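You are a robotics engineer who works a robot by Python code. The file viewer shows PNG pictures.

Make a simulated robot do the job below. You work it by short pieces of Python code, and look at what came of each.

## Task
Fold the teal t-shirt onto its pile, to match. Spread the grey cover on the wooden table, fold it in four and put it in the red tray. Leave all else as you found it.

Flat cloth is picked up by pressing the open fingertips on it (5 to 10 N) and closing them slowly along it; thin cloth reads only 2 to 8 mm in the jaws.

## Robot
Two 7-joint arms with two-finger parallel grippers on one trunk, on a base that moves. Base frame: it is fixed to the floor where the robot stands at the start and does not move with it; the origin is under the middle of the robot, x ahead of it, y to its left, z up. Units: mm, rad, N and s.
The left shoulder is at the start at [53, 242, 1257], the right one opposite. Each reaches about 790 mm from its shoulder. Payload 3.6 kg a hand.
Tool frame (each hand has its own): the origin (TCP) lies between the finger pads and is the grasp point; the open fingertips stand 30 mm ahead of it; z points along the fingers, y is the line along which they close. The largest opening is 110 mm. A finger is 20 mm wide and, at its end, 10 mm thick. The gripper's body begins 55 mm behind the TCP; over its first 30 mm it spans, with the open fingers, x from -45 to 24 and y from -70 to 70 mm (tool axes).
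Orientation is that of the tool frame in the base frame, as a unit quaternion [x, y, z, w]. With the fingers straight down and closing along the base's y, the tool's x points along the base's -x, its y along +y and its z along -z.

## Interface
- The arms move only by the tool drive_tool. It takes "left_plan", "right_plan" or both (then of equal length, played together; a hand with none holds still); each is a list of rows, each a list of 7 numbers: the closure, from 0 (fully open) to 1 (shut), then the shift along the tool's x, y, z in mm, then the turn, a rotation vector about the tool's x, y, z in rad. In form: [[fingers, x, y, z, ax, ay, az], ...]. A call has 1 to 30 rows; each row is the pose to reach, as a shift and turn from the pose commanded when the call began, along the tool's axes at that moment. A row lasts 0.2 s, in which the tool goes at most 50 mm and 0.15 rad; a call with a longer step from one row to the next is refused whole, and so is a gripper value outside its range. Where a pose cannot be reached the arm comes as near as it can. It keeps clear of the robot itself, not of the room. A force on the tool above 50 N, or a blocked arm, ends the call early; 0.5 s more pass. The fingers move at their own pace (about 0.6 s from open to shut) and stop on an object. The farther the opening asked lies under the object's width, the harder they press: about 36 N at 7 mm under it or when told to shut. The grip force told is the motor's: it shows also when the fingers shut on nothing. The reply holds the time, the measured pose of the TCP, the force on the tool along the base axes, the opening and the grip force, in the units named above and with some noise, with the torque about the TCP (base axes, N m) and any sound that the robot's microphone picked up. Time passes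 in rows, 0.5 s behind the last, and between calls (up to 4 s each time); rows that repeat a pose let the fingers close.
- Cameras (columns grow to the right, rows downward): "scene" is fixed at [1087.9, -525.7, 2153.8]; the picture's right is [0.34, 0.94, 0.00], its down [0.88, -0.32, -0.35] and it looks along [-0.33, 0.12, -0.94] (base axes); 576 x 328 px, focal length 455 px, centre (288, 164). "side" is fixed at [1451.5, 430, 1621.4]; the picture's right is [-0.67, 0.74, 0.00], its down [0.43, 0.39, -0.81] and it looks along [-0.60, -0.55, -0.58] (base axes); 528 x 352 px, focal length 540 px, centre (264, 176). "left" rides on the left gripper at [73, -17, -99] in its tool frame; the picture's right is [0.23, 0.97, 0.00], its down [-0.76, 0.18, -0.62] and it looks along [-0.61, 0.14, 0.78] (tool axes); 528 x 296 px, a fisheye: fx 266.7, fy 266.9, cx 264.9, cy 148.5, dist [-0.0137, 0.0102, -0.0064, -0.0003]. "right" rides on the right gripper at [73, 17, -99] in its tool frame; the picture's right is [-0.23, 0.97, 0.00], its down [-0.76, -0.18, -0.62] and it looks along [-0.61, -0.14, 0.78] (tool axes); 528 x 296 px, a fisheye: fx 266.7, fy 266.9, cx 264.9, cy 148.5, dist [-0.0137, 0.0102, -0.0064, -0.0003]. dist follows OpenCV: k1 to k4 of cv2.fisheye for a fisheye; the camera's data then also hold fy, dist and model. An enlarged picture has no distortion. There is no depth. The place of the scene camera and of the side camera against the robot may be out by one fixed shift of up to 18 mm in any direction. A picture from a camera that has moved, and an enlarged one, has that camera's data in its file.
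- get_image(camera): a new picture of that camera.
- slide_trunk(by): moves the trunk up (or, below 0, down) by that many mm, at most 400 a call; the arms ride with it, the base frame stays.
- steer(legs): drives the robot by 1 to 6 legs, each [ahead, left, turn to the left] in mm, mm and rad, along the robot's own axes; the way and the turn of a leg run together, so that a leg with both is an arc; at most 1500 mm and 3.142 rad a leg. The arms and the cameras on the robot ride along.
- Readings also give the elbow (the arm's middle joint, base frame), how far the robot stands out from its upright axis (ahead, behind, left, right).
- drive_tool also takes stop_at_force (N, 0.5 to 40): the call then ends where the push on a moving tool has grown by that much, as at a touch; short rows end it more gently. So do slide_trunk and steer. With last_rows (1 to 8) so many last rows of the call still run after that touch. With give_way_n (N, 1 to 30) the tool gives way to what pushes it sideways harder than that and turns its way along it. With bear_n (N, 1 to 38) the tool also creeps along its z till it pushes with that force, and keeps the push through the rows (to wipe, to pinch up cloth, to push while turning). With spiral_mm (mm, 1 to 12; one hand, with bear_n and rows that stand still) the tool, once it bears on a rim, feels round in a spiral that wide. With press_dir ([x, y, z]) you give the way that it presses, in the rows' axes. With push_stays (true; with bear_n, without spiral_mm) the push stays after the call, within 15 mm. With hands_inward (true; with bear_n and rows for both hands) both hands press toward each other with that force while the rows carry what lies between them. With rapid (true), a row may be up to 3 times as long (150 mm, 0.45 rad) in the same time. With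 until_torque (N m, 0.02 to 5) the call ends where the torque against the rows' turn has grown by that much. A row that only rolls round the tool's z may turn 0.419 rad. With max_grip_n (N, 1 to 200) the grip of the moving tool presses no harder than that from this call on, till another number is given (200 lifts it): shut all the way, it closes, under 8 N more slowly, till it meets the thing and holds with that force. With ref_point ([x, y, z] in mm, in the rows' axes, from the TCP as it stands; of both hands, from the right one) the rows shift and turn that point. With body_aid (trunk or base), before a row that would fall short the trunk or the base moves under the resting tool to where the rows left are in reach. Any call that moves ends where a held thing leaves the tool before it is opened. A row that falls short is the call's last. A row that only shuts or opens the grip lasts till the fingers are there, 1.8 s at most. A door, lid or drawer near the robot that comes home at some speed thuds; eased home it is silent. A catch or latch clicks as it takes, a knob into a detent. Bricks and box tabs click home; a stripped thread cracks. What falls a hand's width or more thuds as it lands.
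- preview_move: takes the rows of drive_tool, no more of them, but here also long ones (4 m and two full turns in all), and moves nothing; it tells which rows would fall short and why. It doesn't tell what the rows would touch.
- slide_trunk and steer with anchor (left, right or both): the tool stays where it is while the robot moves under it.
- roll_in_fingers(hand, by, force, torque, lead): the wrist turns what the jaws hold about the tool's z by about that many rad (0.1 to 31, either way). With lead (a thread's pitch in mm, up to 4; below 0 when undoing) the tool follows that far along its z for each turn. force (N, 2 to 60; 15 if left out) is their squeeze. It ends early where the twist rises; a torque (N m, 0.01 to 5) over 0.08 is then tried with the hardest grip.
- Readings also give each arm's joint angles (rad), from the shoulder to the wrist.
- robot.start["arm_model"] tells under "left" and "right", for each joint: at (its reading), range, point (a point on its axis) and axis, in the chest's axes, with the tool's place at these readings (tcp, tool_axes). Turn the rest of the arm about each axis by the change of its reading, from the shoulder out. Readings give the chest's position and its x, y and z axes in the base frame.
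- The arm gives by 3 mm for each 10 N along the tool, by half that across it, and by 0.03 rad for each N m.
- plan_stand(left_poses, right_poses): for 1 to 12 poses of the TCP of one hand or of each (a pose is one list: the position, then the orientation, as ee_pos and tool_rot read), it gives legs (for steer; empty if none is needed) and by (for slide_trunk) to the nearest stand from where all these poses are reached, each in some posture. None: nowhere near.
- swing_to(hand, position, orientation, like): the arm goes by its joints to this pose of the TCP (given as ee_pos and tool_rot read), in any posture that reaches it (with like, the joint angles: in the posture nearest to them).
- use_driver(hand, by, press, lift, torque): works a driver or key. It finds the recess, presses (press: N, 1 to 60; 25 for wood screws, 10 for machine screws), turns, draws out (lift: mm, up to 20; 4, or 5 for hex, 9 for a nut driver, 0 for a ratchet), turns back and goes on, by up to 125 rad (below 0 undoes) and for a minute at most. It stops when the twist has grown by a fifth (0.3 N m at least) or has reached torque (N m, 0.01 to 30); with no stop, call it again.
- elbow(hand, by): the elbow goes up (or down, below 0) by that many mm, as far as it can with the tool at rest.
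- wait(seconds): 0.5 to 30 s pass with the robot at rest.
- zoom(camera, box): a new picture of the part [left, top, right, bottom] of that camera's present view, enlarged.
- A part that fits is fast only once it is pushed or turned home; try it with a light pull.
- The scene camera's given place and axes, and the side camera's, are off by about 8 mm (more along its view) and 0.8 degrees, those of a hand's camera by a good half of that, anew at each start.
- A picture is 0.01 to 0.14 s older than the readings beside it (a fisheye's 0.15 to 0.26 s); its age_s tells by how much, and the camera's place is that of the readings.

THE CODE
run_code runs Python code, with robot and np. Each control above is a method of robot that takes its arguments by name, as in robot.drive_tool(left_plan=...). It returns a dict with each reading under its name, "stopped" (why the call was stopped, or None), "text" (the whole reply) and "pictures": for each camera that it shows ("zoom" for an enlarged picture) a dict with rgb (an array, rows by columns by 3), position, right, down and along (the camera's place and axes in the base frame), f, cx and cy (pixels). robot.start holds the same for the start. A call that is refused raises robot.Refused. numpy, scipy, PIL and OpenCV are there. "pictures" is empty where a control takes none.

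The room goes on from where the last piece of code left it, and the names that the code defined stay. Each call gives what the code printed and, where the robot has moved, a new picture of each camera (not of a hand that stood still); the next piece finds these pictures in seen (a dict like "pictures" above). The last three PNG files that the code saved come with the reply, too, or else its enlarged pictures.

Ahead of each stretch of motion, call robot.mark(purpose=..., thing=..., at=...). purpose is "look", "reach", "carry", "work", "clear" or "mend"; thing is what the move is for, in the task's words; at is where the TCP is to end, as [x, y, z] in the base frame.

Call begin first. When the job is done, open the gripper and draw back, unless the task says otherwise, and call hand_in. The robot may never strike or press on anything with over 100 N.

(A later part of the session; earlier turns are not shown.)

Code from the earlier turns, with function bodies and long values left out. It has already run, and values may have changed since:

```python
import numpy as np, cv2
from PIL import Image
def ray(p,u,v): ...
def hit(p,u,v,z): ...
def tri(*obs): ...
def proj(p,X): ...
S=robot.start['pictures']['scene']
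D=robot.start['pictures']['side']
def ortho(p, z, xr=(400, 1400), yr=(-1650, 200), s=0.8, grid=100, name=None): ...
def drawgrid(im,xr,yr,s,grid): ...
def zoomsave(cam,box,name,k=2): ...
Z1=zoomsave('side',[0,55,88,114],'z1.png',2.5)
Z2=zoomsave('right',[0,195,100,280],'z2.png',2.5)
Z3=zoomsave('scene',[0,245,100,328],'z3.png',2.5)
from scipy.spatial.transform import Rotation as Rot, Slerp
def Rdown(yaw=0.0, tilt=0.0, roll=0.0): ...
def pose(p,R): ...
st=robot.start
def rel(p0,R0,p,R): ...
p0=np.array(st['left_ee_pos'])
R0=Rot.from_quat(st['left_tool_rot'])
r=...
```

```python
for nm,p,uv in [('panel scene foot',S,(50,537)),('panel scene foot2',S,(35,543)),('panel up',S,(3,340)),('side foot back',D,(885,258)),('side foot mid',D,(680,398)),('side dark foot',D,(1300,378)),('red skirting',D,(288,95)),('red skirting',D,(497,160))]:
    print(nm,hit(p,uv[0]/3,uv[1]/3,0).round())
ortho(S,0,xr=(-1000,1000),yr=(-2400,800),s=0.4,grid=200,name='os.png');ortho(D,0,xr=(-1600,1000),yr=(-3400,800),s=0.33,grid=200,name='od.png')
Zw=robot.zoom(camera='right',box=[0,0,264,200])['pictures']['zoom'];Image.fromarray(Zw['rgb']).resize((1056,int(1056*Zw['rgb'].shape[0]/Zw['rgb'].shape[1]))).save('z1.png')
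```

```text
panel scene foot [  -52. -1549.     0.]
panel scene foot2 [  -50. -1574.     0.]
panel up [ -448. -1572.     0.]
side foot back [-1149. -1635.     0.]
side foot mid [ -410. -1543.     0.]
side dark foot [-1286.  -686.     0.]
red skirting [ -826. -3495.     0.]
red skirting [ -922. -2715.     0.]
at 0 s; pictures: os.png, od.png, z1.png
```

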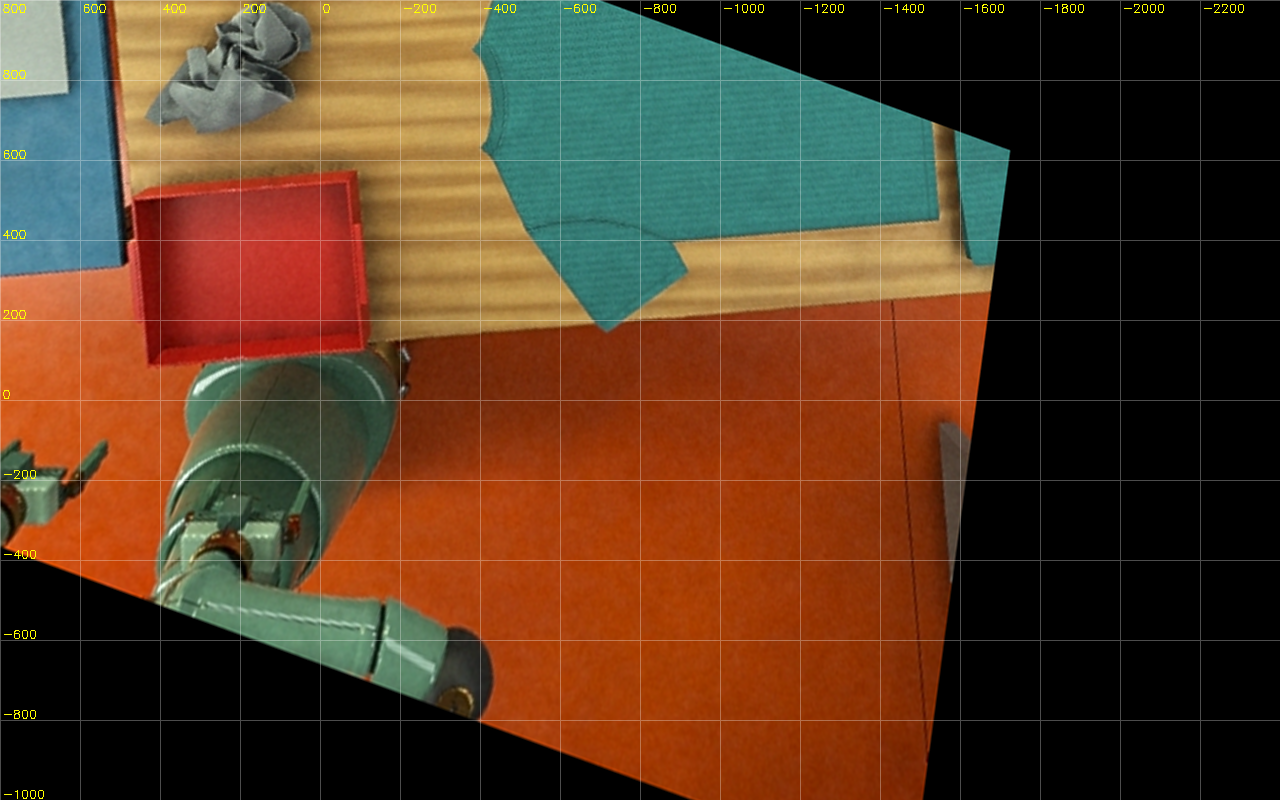

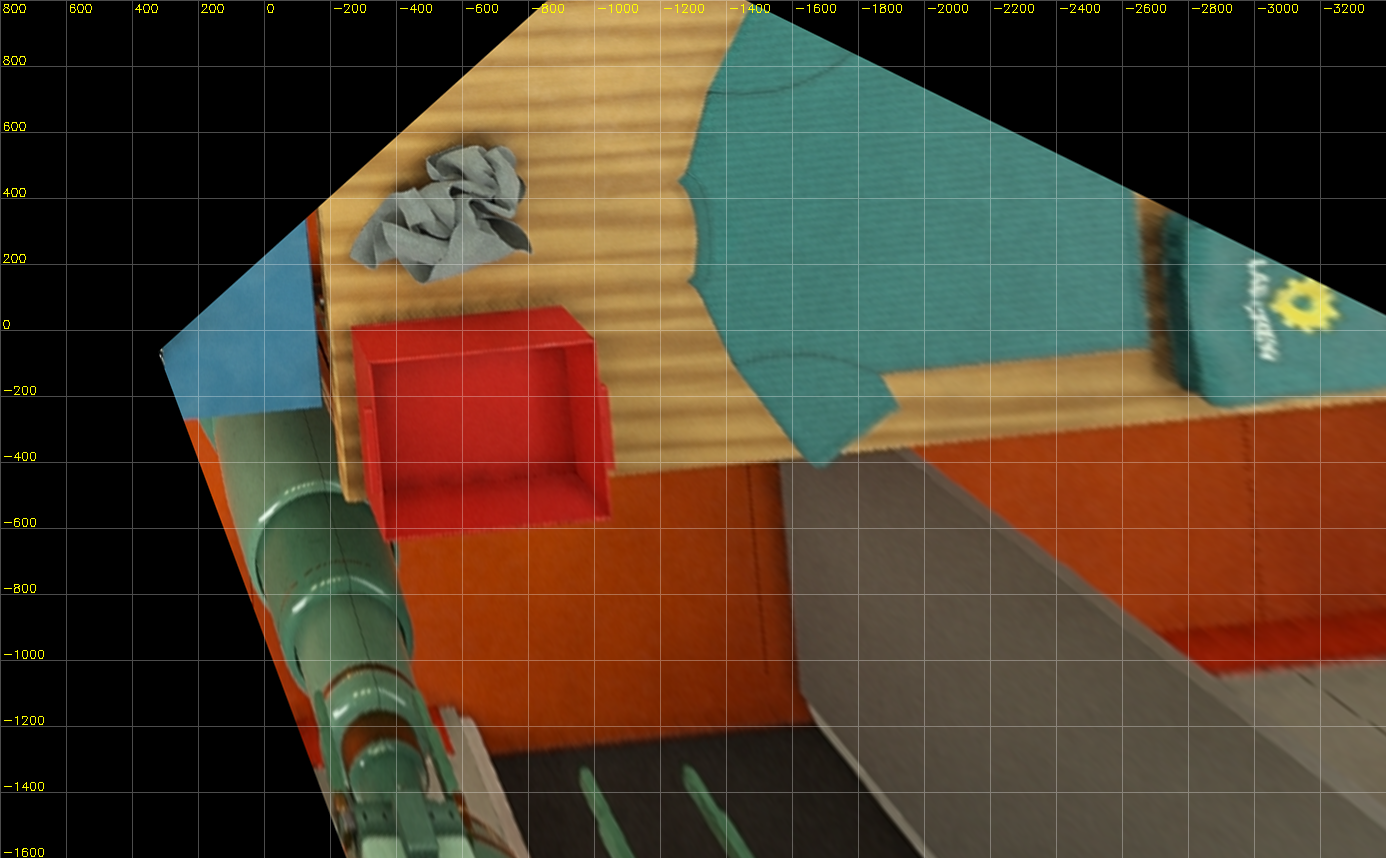

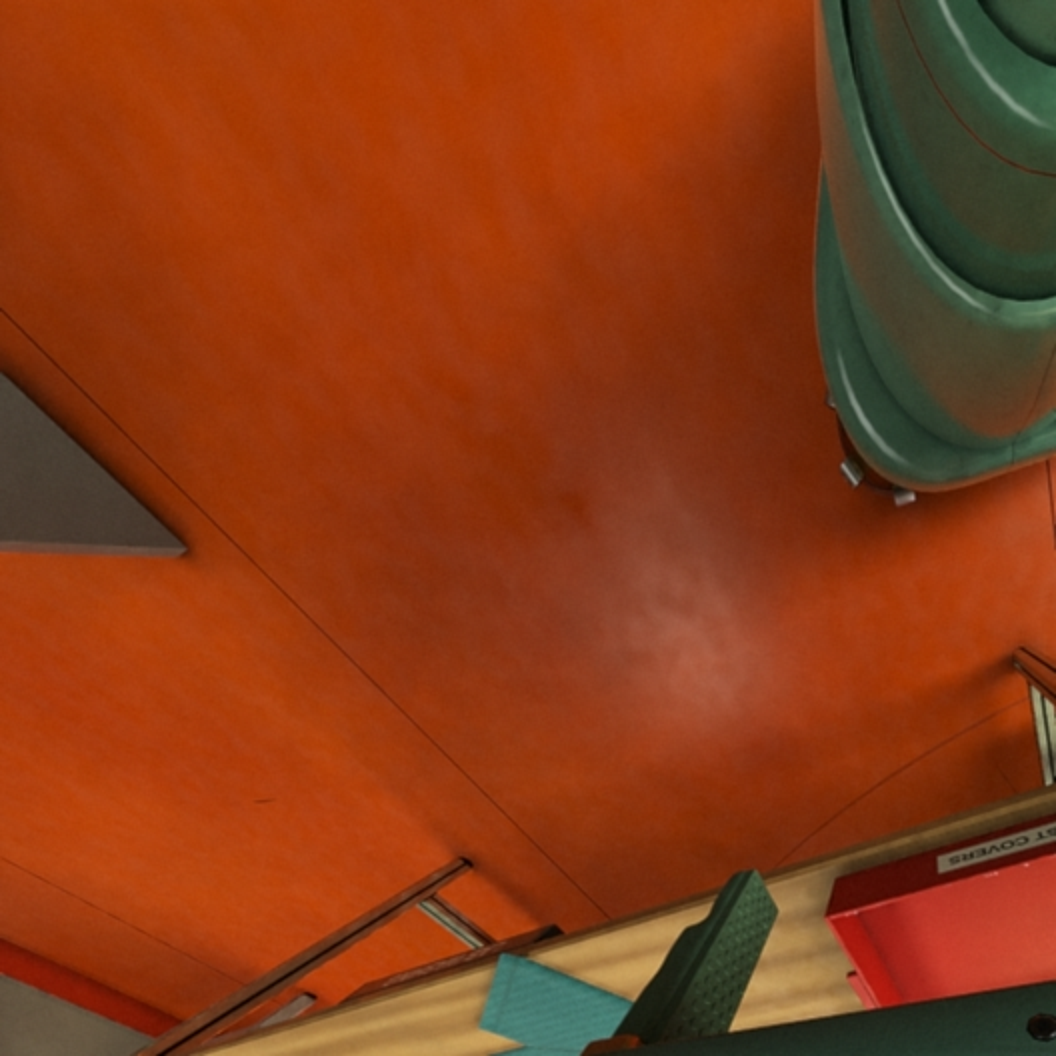

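```python
from scipy.interpolate import PchipInterpolator
TH=0.085;P0=np.array([497.,-270.]);ZT=795.
def B(u,w,z=0.):
    c,s=np.cos(TH),np.sin(TH);return np.array([P0[0]+u*c-w*s,P0[1]+u*s+w*c,z])
def T(p):
    p=np.array(p,float);c,s=np.cos(TH),np.sin(TH);d=p[...,:2]-P0
    return np.stack([d[...,0]*c+d[...,1]*s,-d[...,0]*s+d[...,1]*c,p[...,2]],-1)
def RT(yaw=0.,tilt=0.,roll=0.): return Rdown(TH+yaw,tilt,roll)
ST=dict(robot.start);GR={'left':0.,'right':0.}
def upd(r,show=True):
    for k,v in r.items():
        if k not in('pictures','text'): ST[k]=v
    if show:
        for h in('left','right'):
            if h+'_ee_pos' in r:
                print(h,'uwz',T(ST[h+'_ee_pos']).round(1),'F',ST.get(h+'_wrist_force'),'w',ST.get(h+'_grip_width'),'gf',ST.get(h+'_finger_force'),'elb',T(ST[h+'_elbow']).round())
        x=ST['robot x, y, heading']
        print('stopped:',r.get('stopped'),'| base',T([x[0],x[1],0])[:2].round(),round(x[2]-TH,3),'chest z',ST['chest position'][2],'t',ST['time_s'])
        ex=[l for l in r['text'].split('\n') if not any(l.startswith(k) for k in robot.start.keys())]
        if ex: print(ex)
    return r
def cur(h): return np.array(ST[h+'_ee_pos'],float),Rot.from_quat(ST[h+'_tool_rot'])
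def legto(u,w,yaw=0.):
    x,y,h=ST['robot x, y, heading'];d=B(u,w)[:2]-np.array([x,y]);t=TH+yaw-h
    c,s=np.cos(h),np.sin(h);d=np.array([c*d[0]+s*d[1],-s*d[0]+c*d[1]])
    if abs(t)>1e-4:
        V=np.array([[np.sin(t)/t,-(1-np.cos(t))/t],[(1-np.cos(t))/t,np.sin(t)/t]]);d=np.linalg.solve(V,d)
    return [float(d[0]),float(d[1]),float(t)]
def mkrows(left=None,right=None,v=40.,wv=0.13,nmin=2,start=None):
    # waypoints: (uwz, Rot, closure); both hands have the same number of them
    W={h:w for h,w in(('left',left),('right',right)) if w}
    n=len(next(iter(W.values())));data={};seg=np.full(n,1e-3)
    for h,w in W.items():
        p0,R0=(start[h] if start else cur(h))
        A=[[GR[h],0,0,0,0,0,0]]+[[g]+rel(p0,R0,B(*p),R) for p,R,g in w]
        A=np.array(A,float);data[h]=A
        seg=np.maximum(seg,np.linalg.norm(np.diff(A[:,1:4],axis=0),axis=1)/v)
        seg=np.maximum(seg,np.linalg.norm(np.diff(A[:,4:7],axis=0),axis=1)/wv)
    t=np.r_[0,np.cumsum(seg)];N=max(nmin,int(np.ceil(t[-1]))+1)
    while True:
        k=np.arange(1,N+1);sp=np.minimum(1,np.minimum(k,N+1-k)/2.2);tt=np.cumsum(sp)/sp.sum()*t[-1]
        out={h:PchipInterpolator(t,A,axis=0)(np.minimum(tt,t[-1])) for h,A in data.items()};ok=True
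        for h,o in out.items():
            o[:,0]=np.clip(o[:,0],0,1)
            oo=np.vstack([np.zeros(7),o]);Rr=Rot.from_rotvec(oo[:,4:7])
            if np.linalg.norm(np.diff(oo[:,1:4],axis=0),axis=1).max()>min(49,v*1.2) or (Rr[:-1].inv()*Rr[1:]).magnitude().max()>0.147: ok=False
        if ok: return {h+'_plan':o.tolist() for h,o in out.items()}
        N+=1
def prev(left=None,right=None,**k):
    rows=mkrows(left,right,**k);n=len(next(iter(rows.values())))
    if n>30:
        idx=np.linspace(0,n-1,30).round().astype(int);rows={h:[r[i] for i in idx] for h,r in rows.items()}
    t=robot.preview_move(**rows)['text'];print(n,'rows:',t);return t.startswith('every row')
def go(left=None,right=None,v=40.,wv=0.13,nmin=2,check=True,**kw):
    rows=mkrows(left,right,v,wv,nmin);n=len(next(iter(rows.values())))
    assert n<=30,('too many rows',n)
    if check:
        t=robot.preview_move(**rows)['text']
        if not t.startswith('every row'): raise RuntimeError(t)
    r=robot.drive_tool(**rows,**kw)
    for h,w in(('left',left),('right',right)):
        if w: GR[h]=w[-1][2]
    return upd(r)
def mark(purpose,thing,uwz): robot.mark(purpose=purpose,thing=thing,at=[float(a) for a in B(*uwz)])
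def orthoT(p,z,ur=(-100,800),wr=(-1400,400),s=0.8,grid=100,name=None,ret_mask=False):
    us=np.arange(ur[1],ur[0],-1/s);ws=np.arange(wr[1],wr[0],-1/s)
    U,Wg=np.meshgrid(us,ws,indexing='ij');c,sn=np.cos(TH),np.sin(TH)
    X=P0[0]+U*c-Wg*sn;Y=P0[1]+U*sn+Wg*c
    uv=proj(p,np.stack([X.ravel(),Y.ravel(),np.full(X.size,z)],-1)).astype(np.float32)
    im=cv2.remap(p['rgb'],uv[:,0].reshape(X.shape),uv[:,1].reshape(X.shape),cv2.INTER_CUBIC)
    if grid: im=drawgrid(im,ur,wr,s,grid)
    if name: Image.fromarray(im).save(name)
    return im
leg=legto(-400,-640);print(leg)
mark('reach','teal t-shirt',(-5,-528,988))
r=upd(robot.steer(legs=[leg]))
```

```text
[116.04704723887708, -949.8495775381289, 0.08600000000000001]
left uwz [   3.1 -525.   987.3] F [0.1, 0.0, -0.2] w 110.0 gf 0.1 elb [ -78. -248. 1177.]
right uwz [ -21.4 -817.9 1030.6] F [0.2, -0.2, 0.1] w 110.0 gf 0.0 elb [ -111. -1091.  1195.]
stopped: None | base [-392. -642.] 0.013 chest z 1258.5 t 5.6
at 6 s; pictures: scene, right, left, side
```

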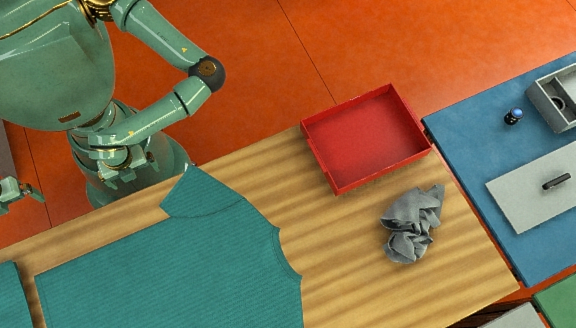

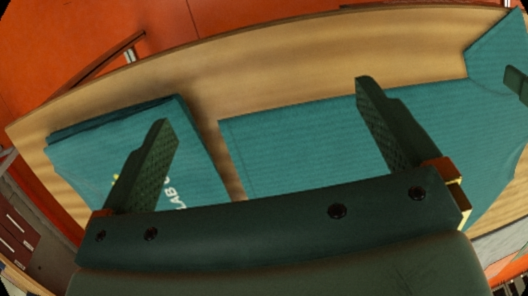

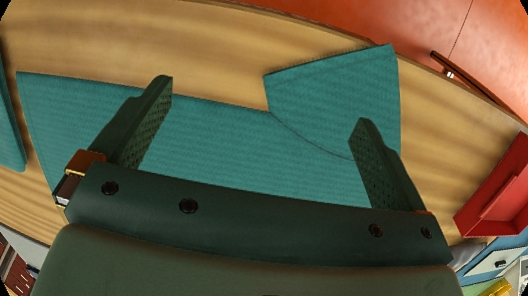

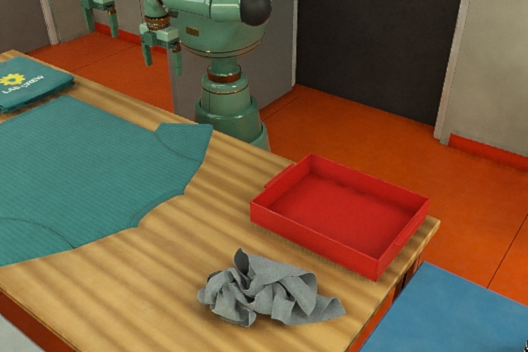

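```python
L1=seen['left'];R1=seen['right']
def up(p,name,k=3): im=p['rgb'];Image.fromarray(im).resize((int(im.shape[1]*k),int(im.shape[0]*k)),Image.LANCZOS).save(name)
for nm,a,b in [('hem',(16.5,71.5),(218,120.5)),('sleeve low',(263,75),(463.5,52)),('armpit',(269,112),(468,80)),('tip',(393,44),(519,9))]:
    X,e=tri((L1,*a),(R1,*b));print(nm,T(X).round(1),e)
a=orthoT(L1,ZT,(-100,500),(-1400,0),1.0);b=orthoT(R1,ZT,(-100,500),(-1400,0),1.0)
Image.fromarray(np.vstack([a,b])).save('o1.png')
up(R1,'r3.png');up(L1,'l3.png')
```

```text
hem [ 104.8 -922.4  782.2] [1.1, 1.1]
sleeve low [  49.8 -514.8  786.3] [1.2, 1.2]
armpit [ 101.1 -494.6  784.3] [0.3, 0.3]
tip [ -32.3 -368.7  778.8] [2.1, 2.1]
at 6 s; pictures: o1.png, r3.png, l3.png
```

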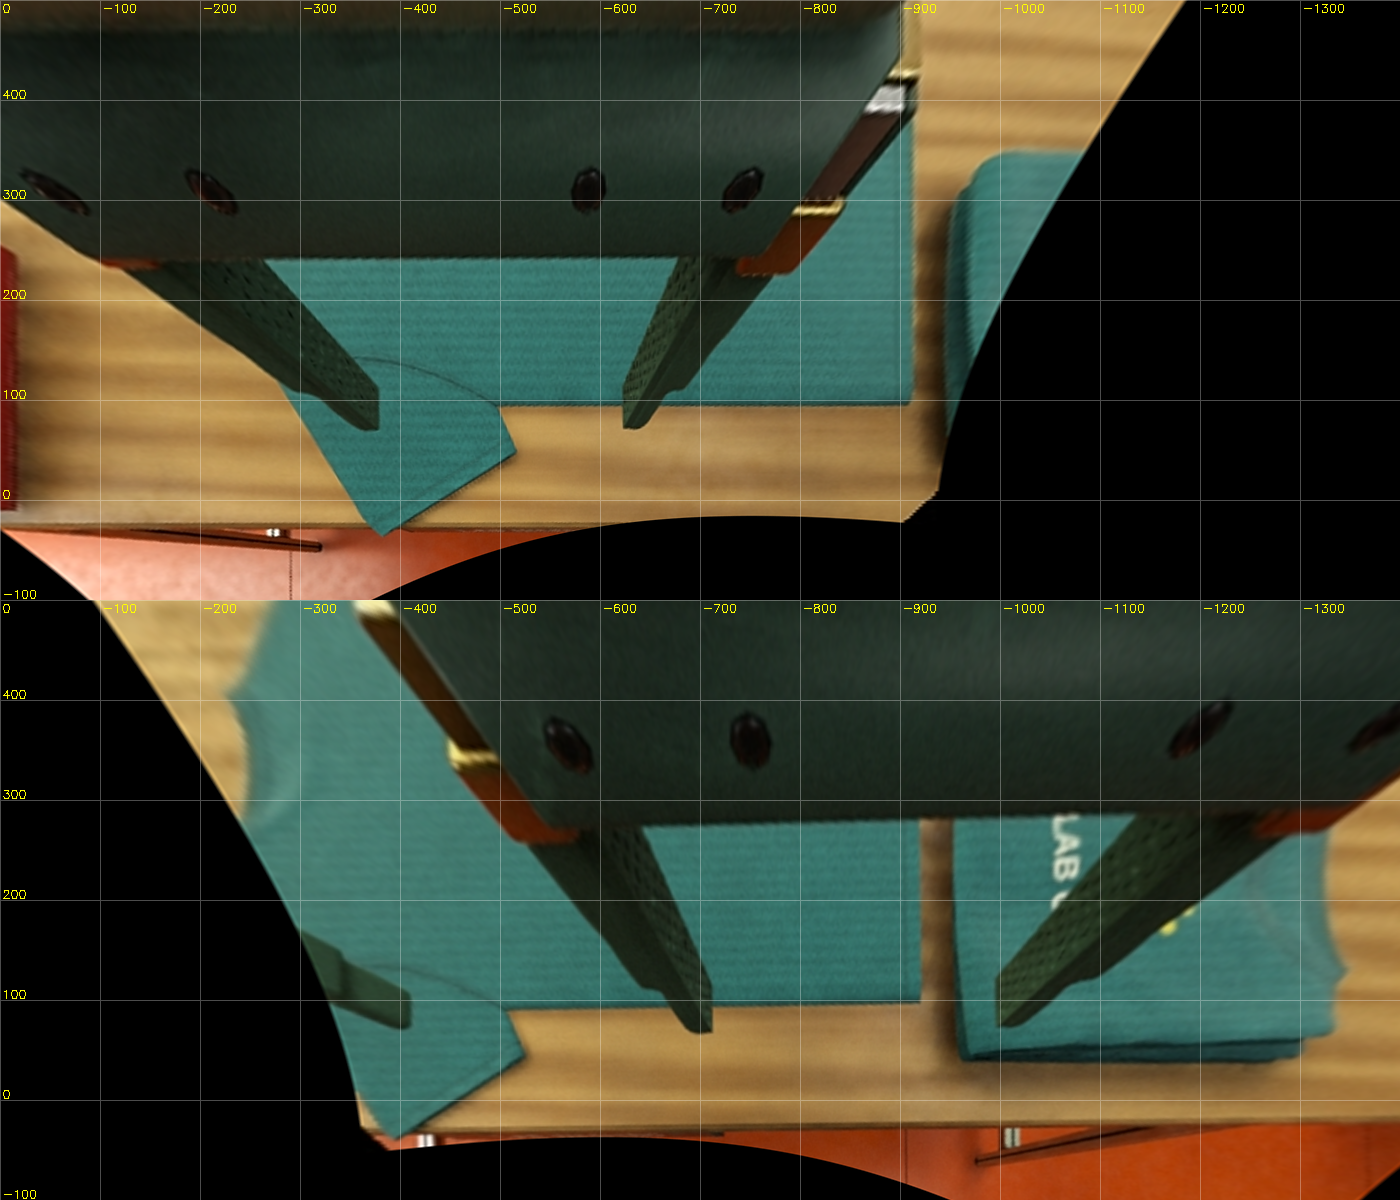

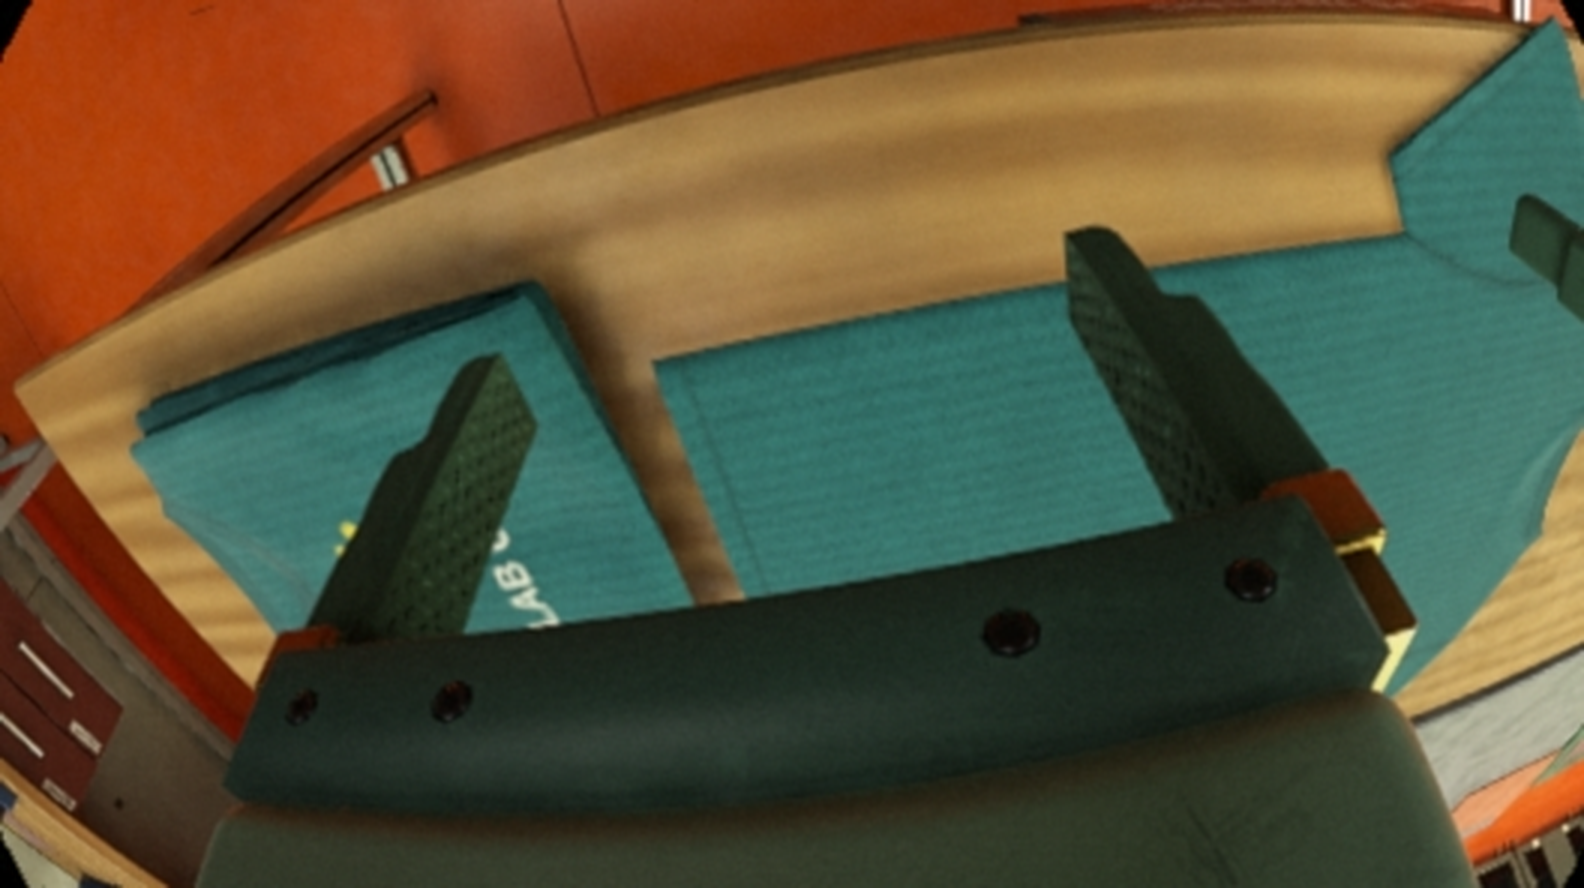

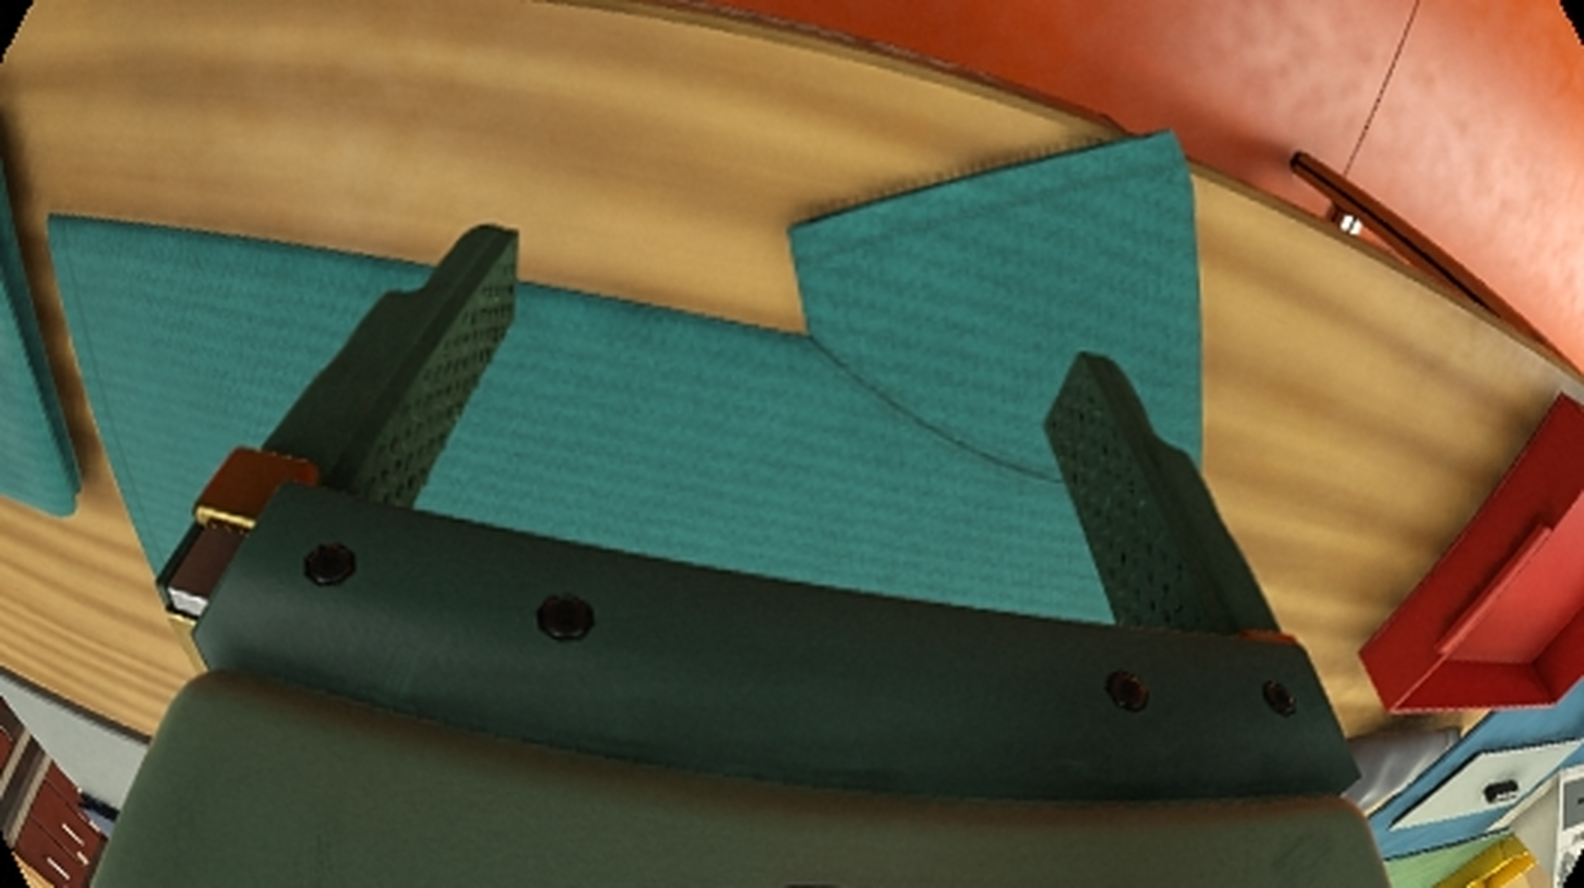

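```python
for h,P,obs in(('left',L1,[(517,229),(513,320),(1083,353),(1045,425)]),('right',R1,[(499,355),(537,427),(1066,234),(1071,320)])):
    p,R=cur(h)
    pts=np.array([[10,-55,30],[-10,-55,30],[10,55,30],[-10,55,30]])
    print(h,(proj(P,p+R.apply(pts))*3+1).round(),obs)
ZT=783.
a=orthoT(S,ZT,(-100,800),(-1400,400),0.8);b=orthoT(D,ZT,(-100,800),(-1400,400),0.8)
Image.fromarray(np.vstack([a,b])).save('o1.png')
Zr=robot.zoom(camera='right',box=[20,80,250,240])['pictures']['zoom'];up(Zr,'z1.png',2.5)
Zl=robot.zoom(camera='left',box=[0,30,80,200])['pictures']['zoom'];up(Zl,'z2.png',2.5)
```

```text
left [[ 508.  230.]
 [ 504.  324.]
 [1081.  349.]
 [1042.  429.]] [(517, 229), (513, 320), (1083, 353), (1045, 425)]
right [[ 514.  344.]
 [ 553.  424.]
 [1086.  226.]
 [1090.  320.]] [(499, 355), (537, 427), (1066, 234), (1071, 320)]
at 6 s; pictures: o1.png, z1.png, z2.png
```

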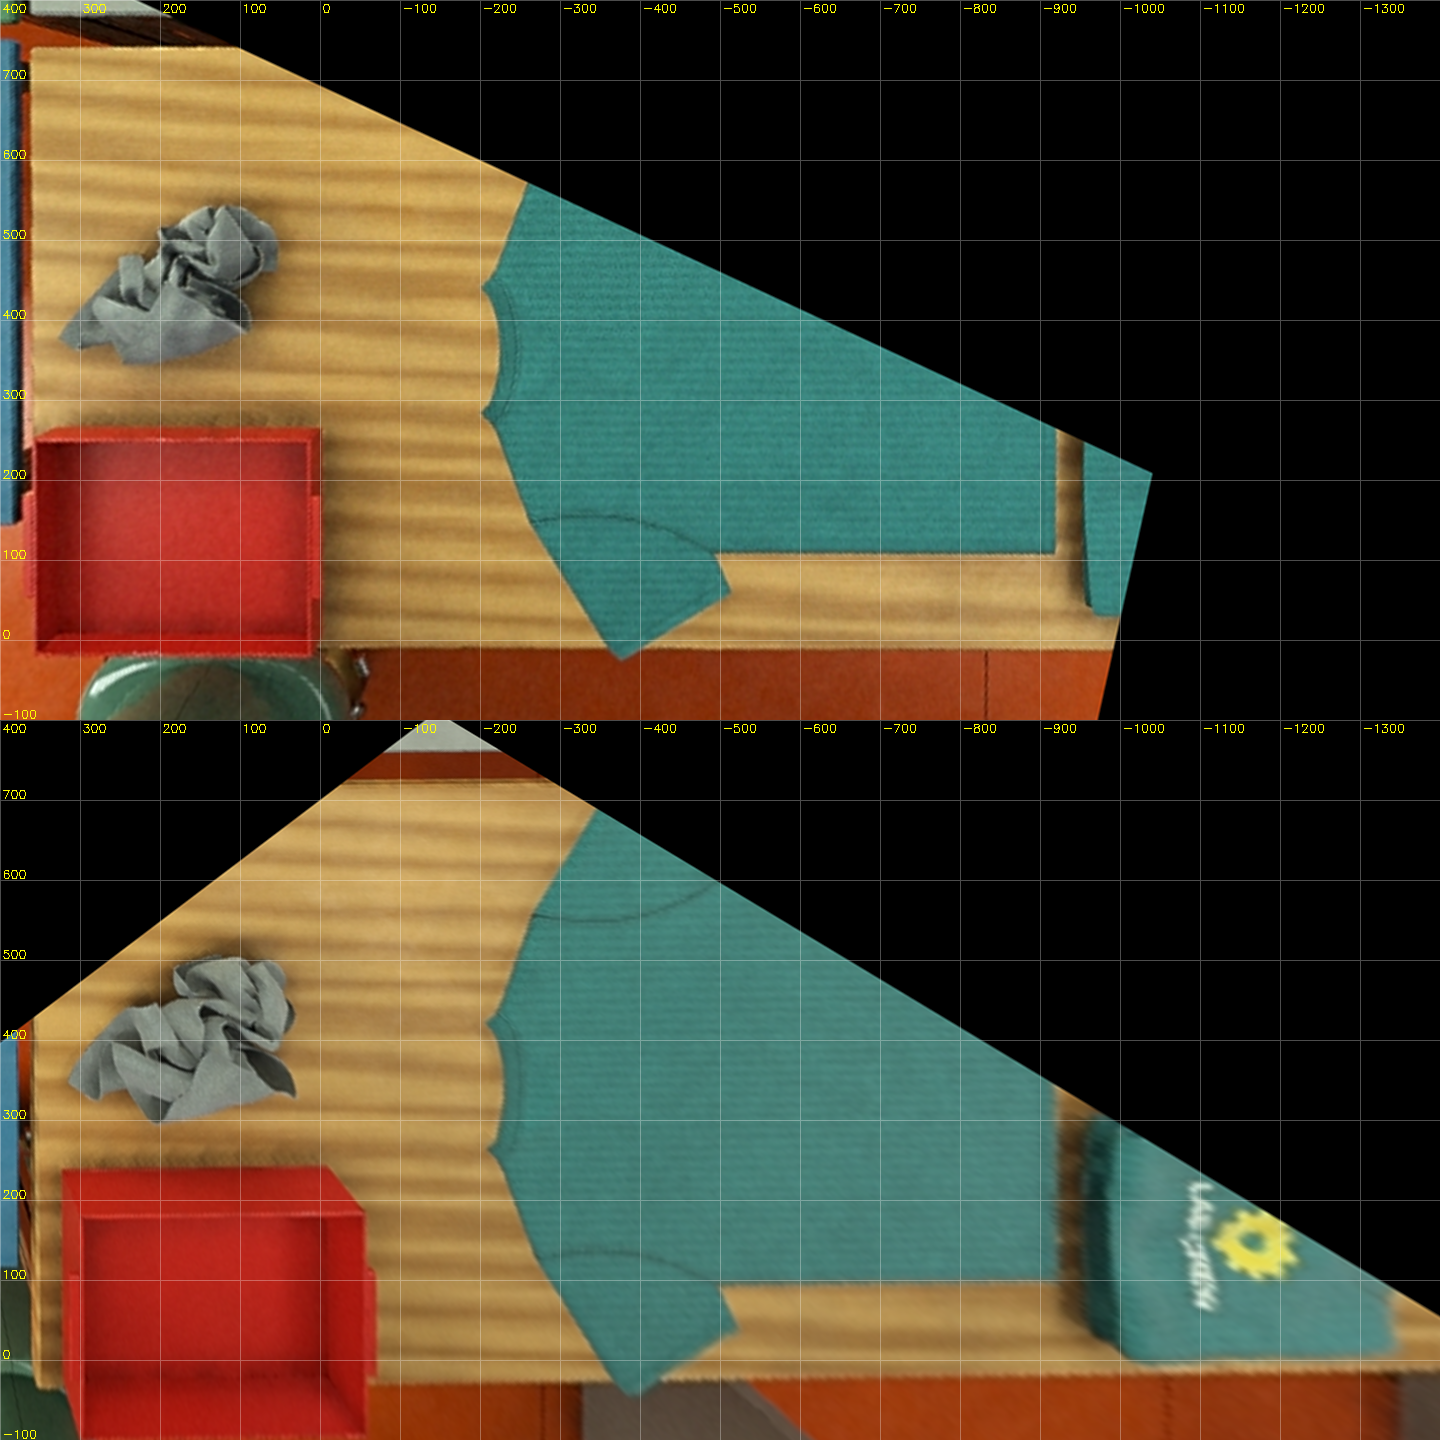

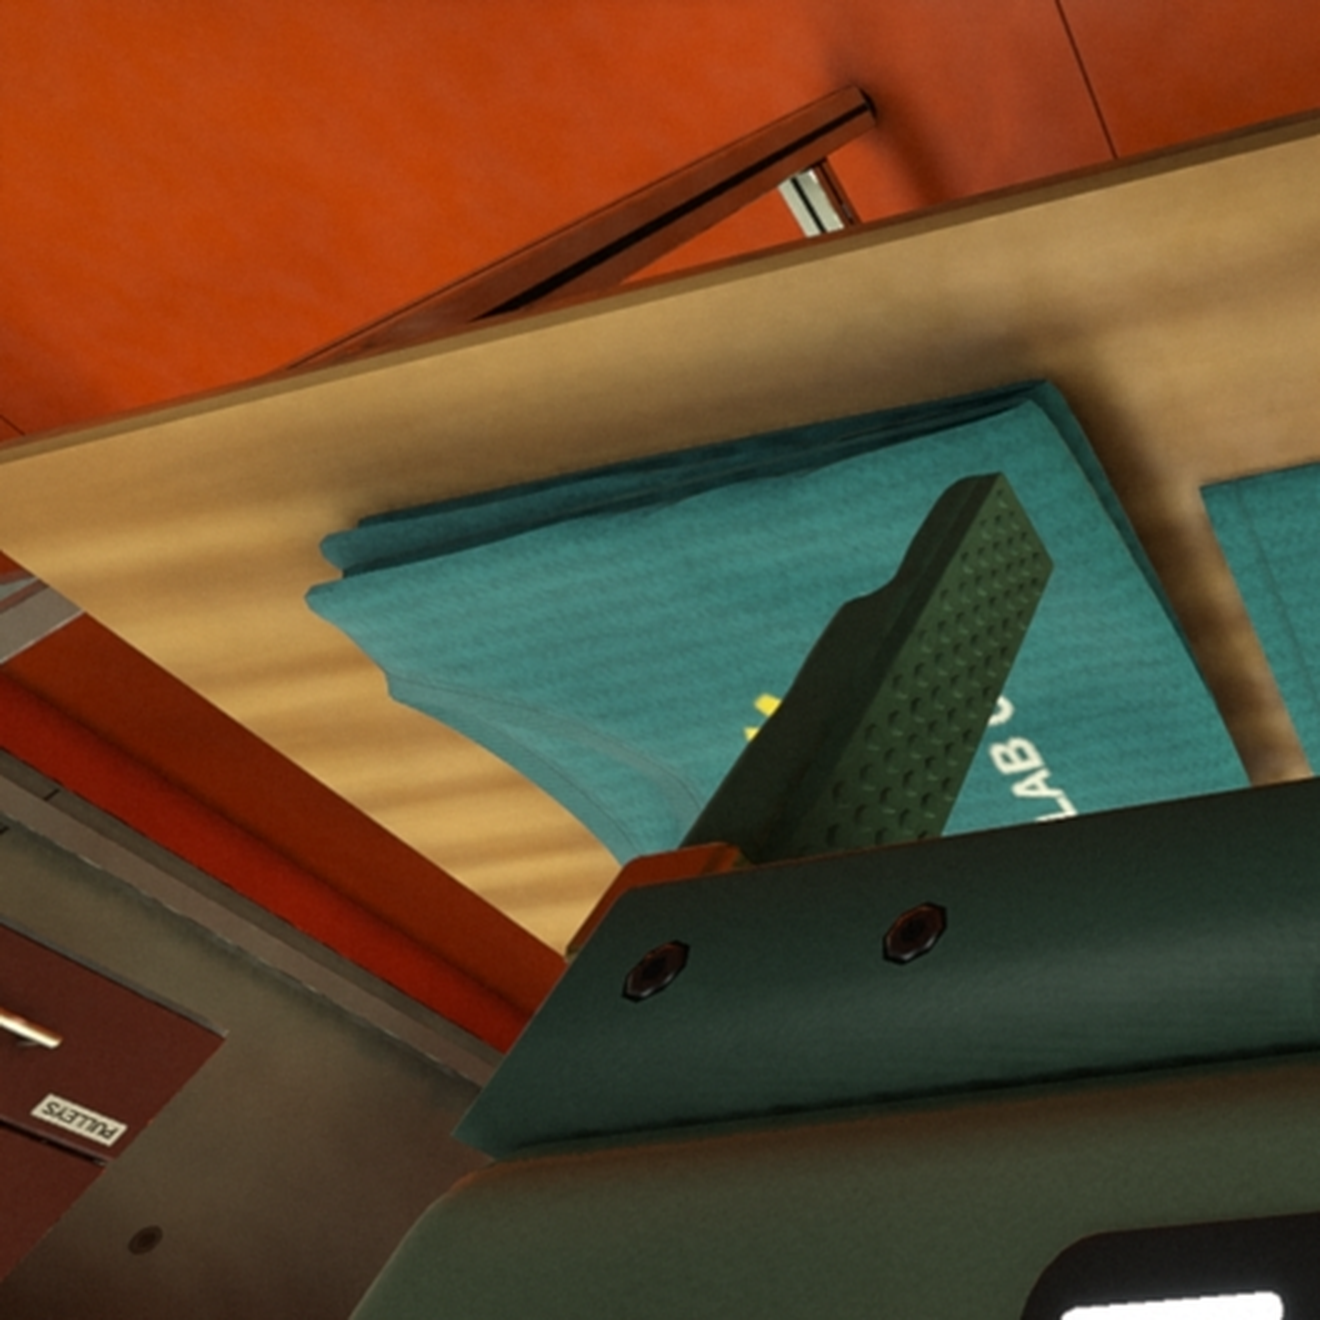

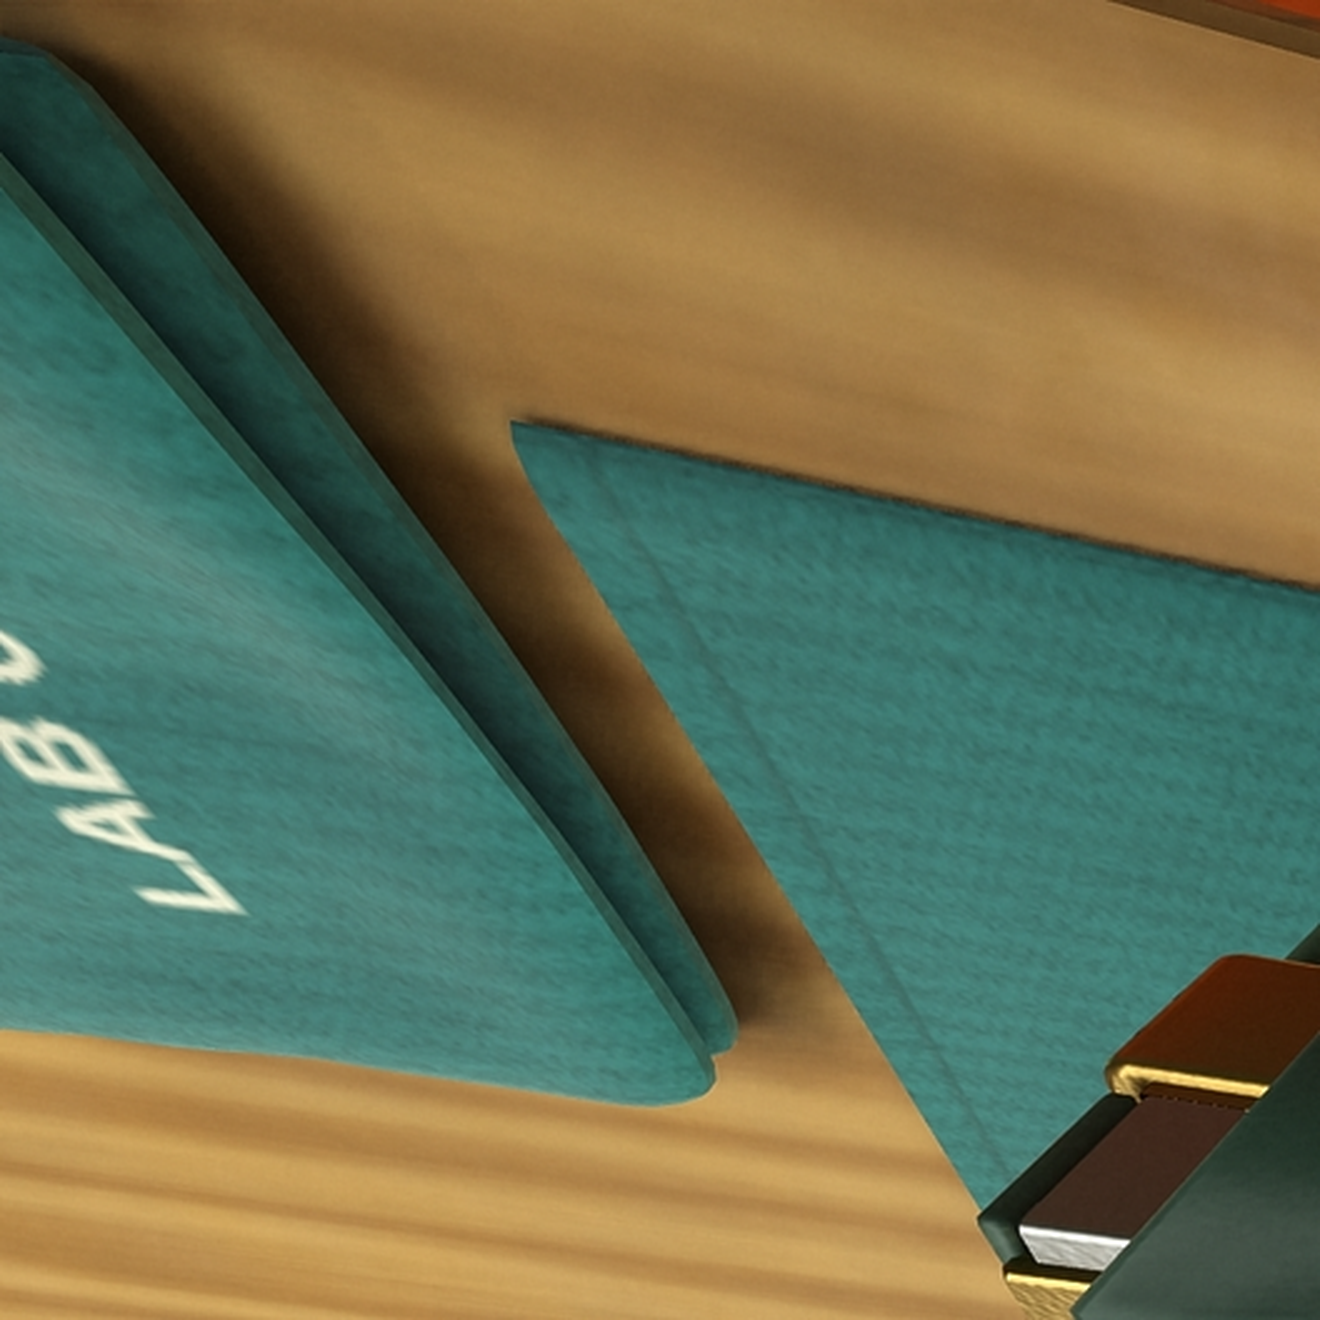

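```python
from scipy.optimize import least_squares
R0p=robot.start['pictures']['right'];L0p=robot.start['pictures']['left']
CAL={c:np.zeros(6) for c in('scene','side','left','right')}
def fix(p,cam,cal=None):
    x=(cal or CAL)[cam];M=np.stack([p['right'],p['down'],p['along']],1).astype(float)
    U,_,Vt=np.linalg.svd(M);M=U@Vt
    M2=M@Rot.from_rotvec(x[3:]).as_matrix();q=dict(p)
    q['position']=np.array(p['position'])+M@x[:3];q['right'],q['down'],q['along']=M2.T;return q
OB=[]
def add(p,cam,d,k=3.,sig=0.8):
    for n,uv in d.items(): OB.append((p,cam,n,np.array(uv,float)/k,sig))
add(S,'scene',{'tip':(577,495),'low':(478,617),'pit':(511,650),'hem':(104,829),'nn':(839,684),'nf':(906,828),'sh':(736,592),'ta':(902,363),'tb':(1172,250),'tc':(1295,441),'td':(1013,570),'blue':(1265,357)})
add(D,'side',{'tip':(638,375),'low':(482,368),'pit':(466,394),'hem':(200,284),'nn':(552,583),'nf':(414,681),'sh':(607,483),'ta':(934,461),'tb':(1290,594),'tc':(1136,783),'td':(751,605),'blue':(1275,784),'cnl':(1320,662),'cnr':(38,150)})
add(L1,'left',{'tip':(1170,131),'low':(790,229),'pit':(810,336),'hem':(49,214)})
add(R1,'right',{'tip':(1554,19),'low':(1390,156),'pit':(1403,235),'hem':(654,361),'nf':(1541,535),'cnr':(15,388)})
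add(R0p,'right',{'tip':(181,492),'low':(168,596),'pit':(222,630),'hem':(52,664),'ta':(620,437),'tb':(1322,252),'cnl':(1305,165)})
KN={}
for h,P,obs in(('left',L1,[(517,229),(513,320),(1083,353),(1045,425)]),('right',R1,[(499,355),(537,427),(1066,234),(1071,320)])):
    p,R=cur(h)
    for i,(q,o) in enumerate(zip([[10,-55,30],[-10,-55,30],[10,55,30],[-10,55,30]],obs)):
        KN[h+str(i)]=p+R.apply(q);add(P,h,{h+str(i):o},sig=1.5)
for h in('left','right'):
    p=np.array(robot.start[h+'_ee_pos']);R=Rot.from_quat(robot.start[h+'_tool_rot'])
    KN[h+'A']=p+R.apply([0,-60,30]);KN[h+'B']=p+R.apply([0,60,30])
add(D,'side',{'rightA':(1068,278),'rightB':(1193,323),'leftA':(1370,460),'leftB':(1530,520)},sig=2.5)
add(S,'scene',{'rightA':(908,183),'rightB':(1024,147),'leftA':(1183,142),'leftB':(1291,110)},sig=2.)
FLAT=['tip','low','pit','hem','nn','nf','sh']
def solve():
    global CAL,LM
    names=sorted({o[2] for o in OB}-set(KN));cams=list(CAL)
    X0=[tri(*[(o[0],*o[3]) for o in OB if o[2]==n])[0] for n in names]
    def un(x): return {c:x[6*i:6*i+6] for i,c in enumerate(cams)},dict(zip(names,x[24:].reshape(-1,3)))
    def f(x):
        cal,L=un(x);L={**L,**KN};r=[]
        for p,c,n,uv,s in OB: r+=list((proj(fix(p,c,cal),L[n])[0]-uv)/s)
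        for c in cams:
            r+=list(cal[c][:3]/(11 if c in('scene','side') else 3))+list(cal[c][3:]/(0.009 if c in('scene','side') else 0.006))
        zs=np.array([L[n][2] for n in FLAT]);r+=list((zs-(zs.mean() if ZFIX is None else ZFIX))/1.5)
        return np.array(r)
    s=least_squares(f,np.r_[np.zeros(24),np.ravel(X0)],loss='soft_l1',x_scale='jac')
    CAL,LM=un(s.x);res=f(s.x)
    print('rms',np.sqrt((res**2).mean()))
    for c in cams: print(c,CAL[c][:3].round(1),np.degrees(CAL[c][3:]).round(2))
    for n in names: print(n,T(LM[n]).round(1))
ZFIX=None;solve()
```

```text
rms 0.6162514747365812
scene [-18.5  -0.2  11.8] [ 0.67 -0.06 -0.52]
side [-2.1 -7.8 16.9] [ 0.11 -0.21  0.18]
left [-0.9  0.5 -2.2] [ 0.06 -0.11 -0.19]
right [ 2.5 -1.  -1.3] [0.06 0.24 0.6 ]
blue [120.5 367.3 791.9]
cnl [-26.8 339.7 793. ]
cnr [  -18.2 -1430.    787.4]
hem [  98.3 -913.6  794.7]
low [  47.8 -516.9  797. ]
nf [ 418.7 -209.7  796.1]
nn [ 263.4 -211.3  796.2]
pit [  94.5 -497.   796. ]
sh [ 130.9 -270.1  797.1]
ta [-11.1 -14.7 851.7]
tb [-13.8 309.8 854.3]
tc [239.9 311.7 854.4]
td [243.  -13.  853.4]
tip [ -36.3 -383.4  796.6]
at 6 s; pictures: none, as the robot has not moved
```

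```python
ZT=796.
def t3(*o):
    X,e=tri(*[(fix(p,c),u/k,v/k) for p,c,u,v,k in o]);return T(X).round(1),e
print('near left',t3((Zr,'right',1030,402,2.5),(Z1,'side',1112,338,2.5),(Z2,'right',338,145,2.5),(Z3,'scene',112,148,2.5)))
print('near right',t3((Zr,'right',307,597,2.5),(Z1,'side',262,15,2.5),(Z2,'right',140,215,2.5)))
print('far left',t3((Zl,'left',712,1085,2.5),(Z1,'side',62,790,2.5),(Z2,'right',660,268,2.5)))
print('L',t3((Zl,'left',245,913,2.5),(Z1,'side',85,572,2.5),(Z2,'right',548,265,2.5)))
ims=[orthoT(fix(p,c),830,(-50,400),(-1400,-850),1.3,50) for p,c in((Zr,'right'),(Zl,'left'),(Z1,'side'),(Z2,'right'))]
Image.fromarray(np.vstack([np.hstack(ims[:2]),np.hstack(ims[2:])])).save('o1.png')
```

```text
near left (array([  34.8, -952.1,  821.6]), [0.5, 1.1, 0.7, 0.9])
near right (array([   50.3, -1269.2,   826.5]), [1.6, 1.6, 1.9])
far left (array([ 302.8, -944.1,  822. ]), [1.7, 0.8, 2.2])
L (array([  248.5, -1022.9,   828.2]), [1.7, 2.2, 2.9])
at 6 s; pictures: o1.png
```

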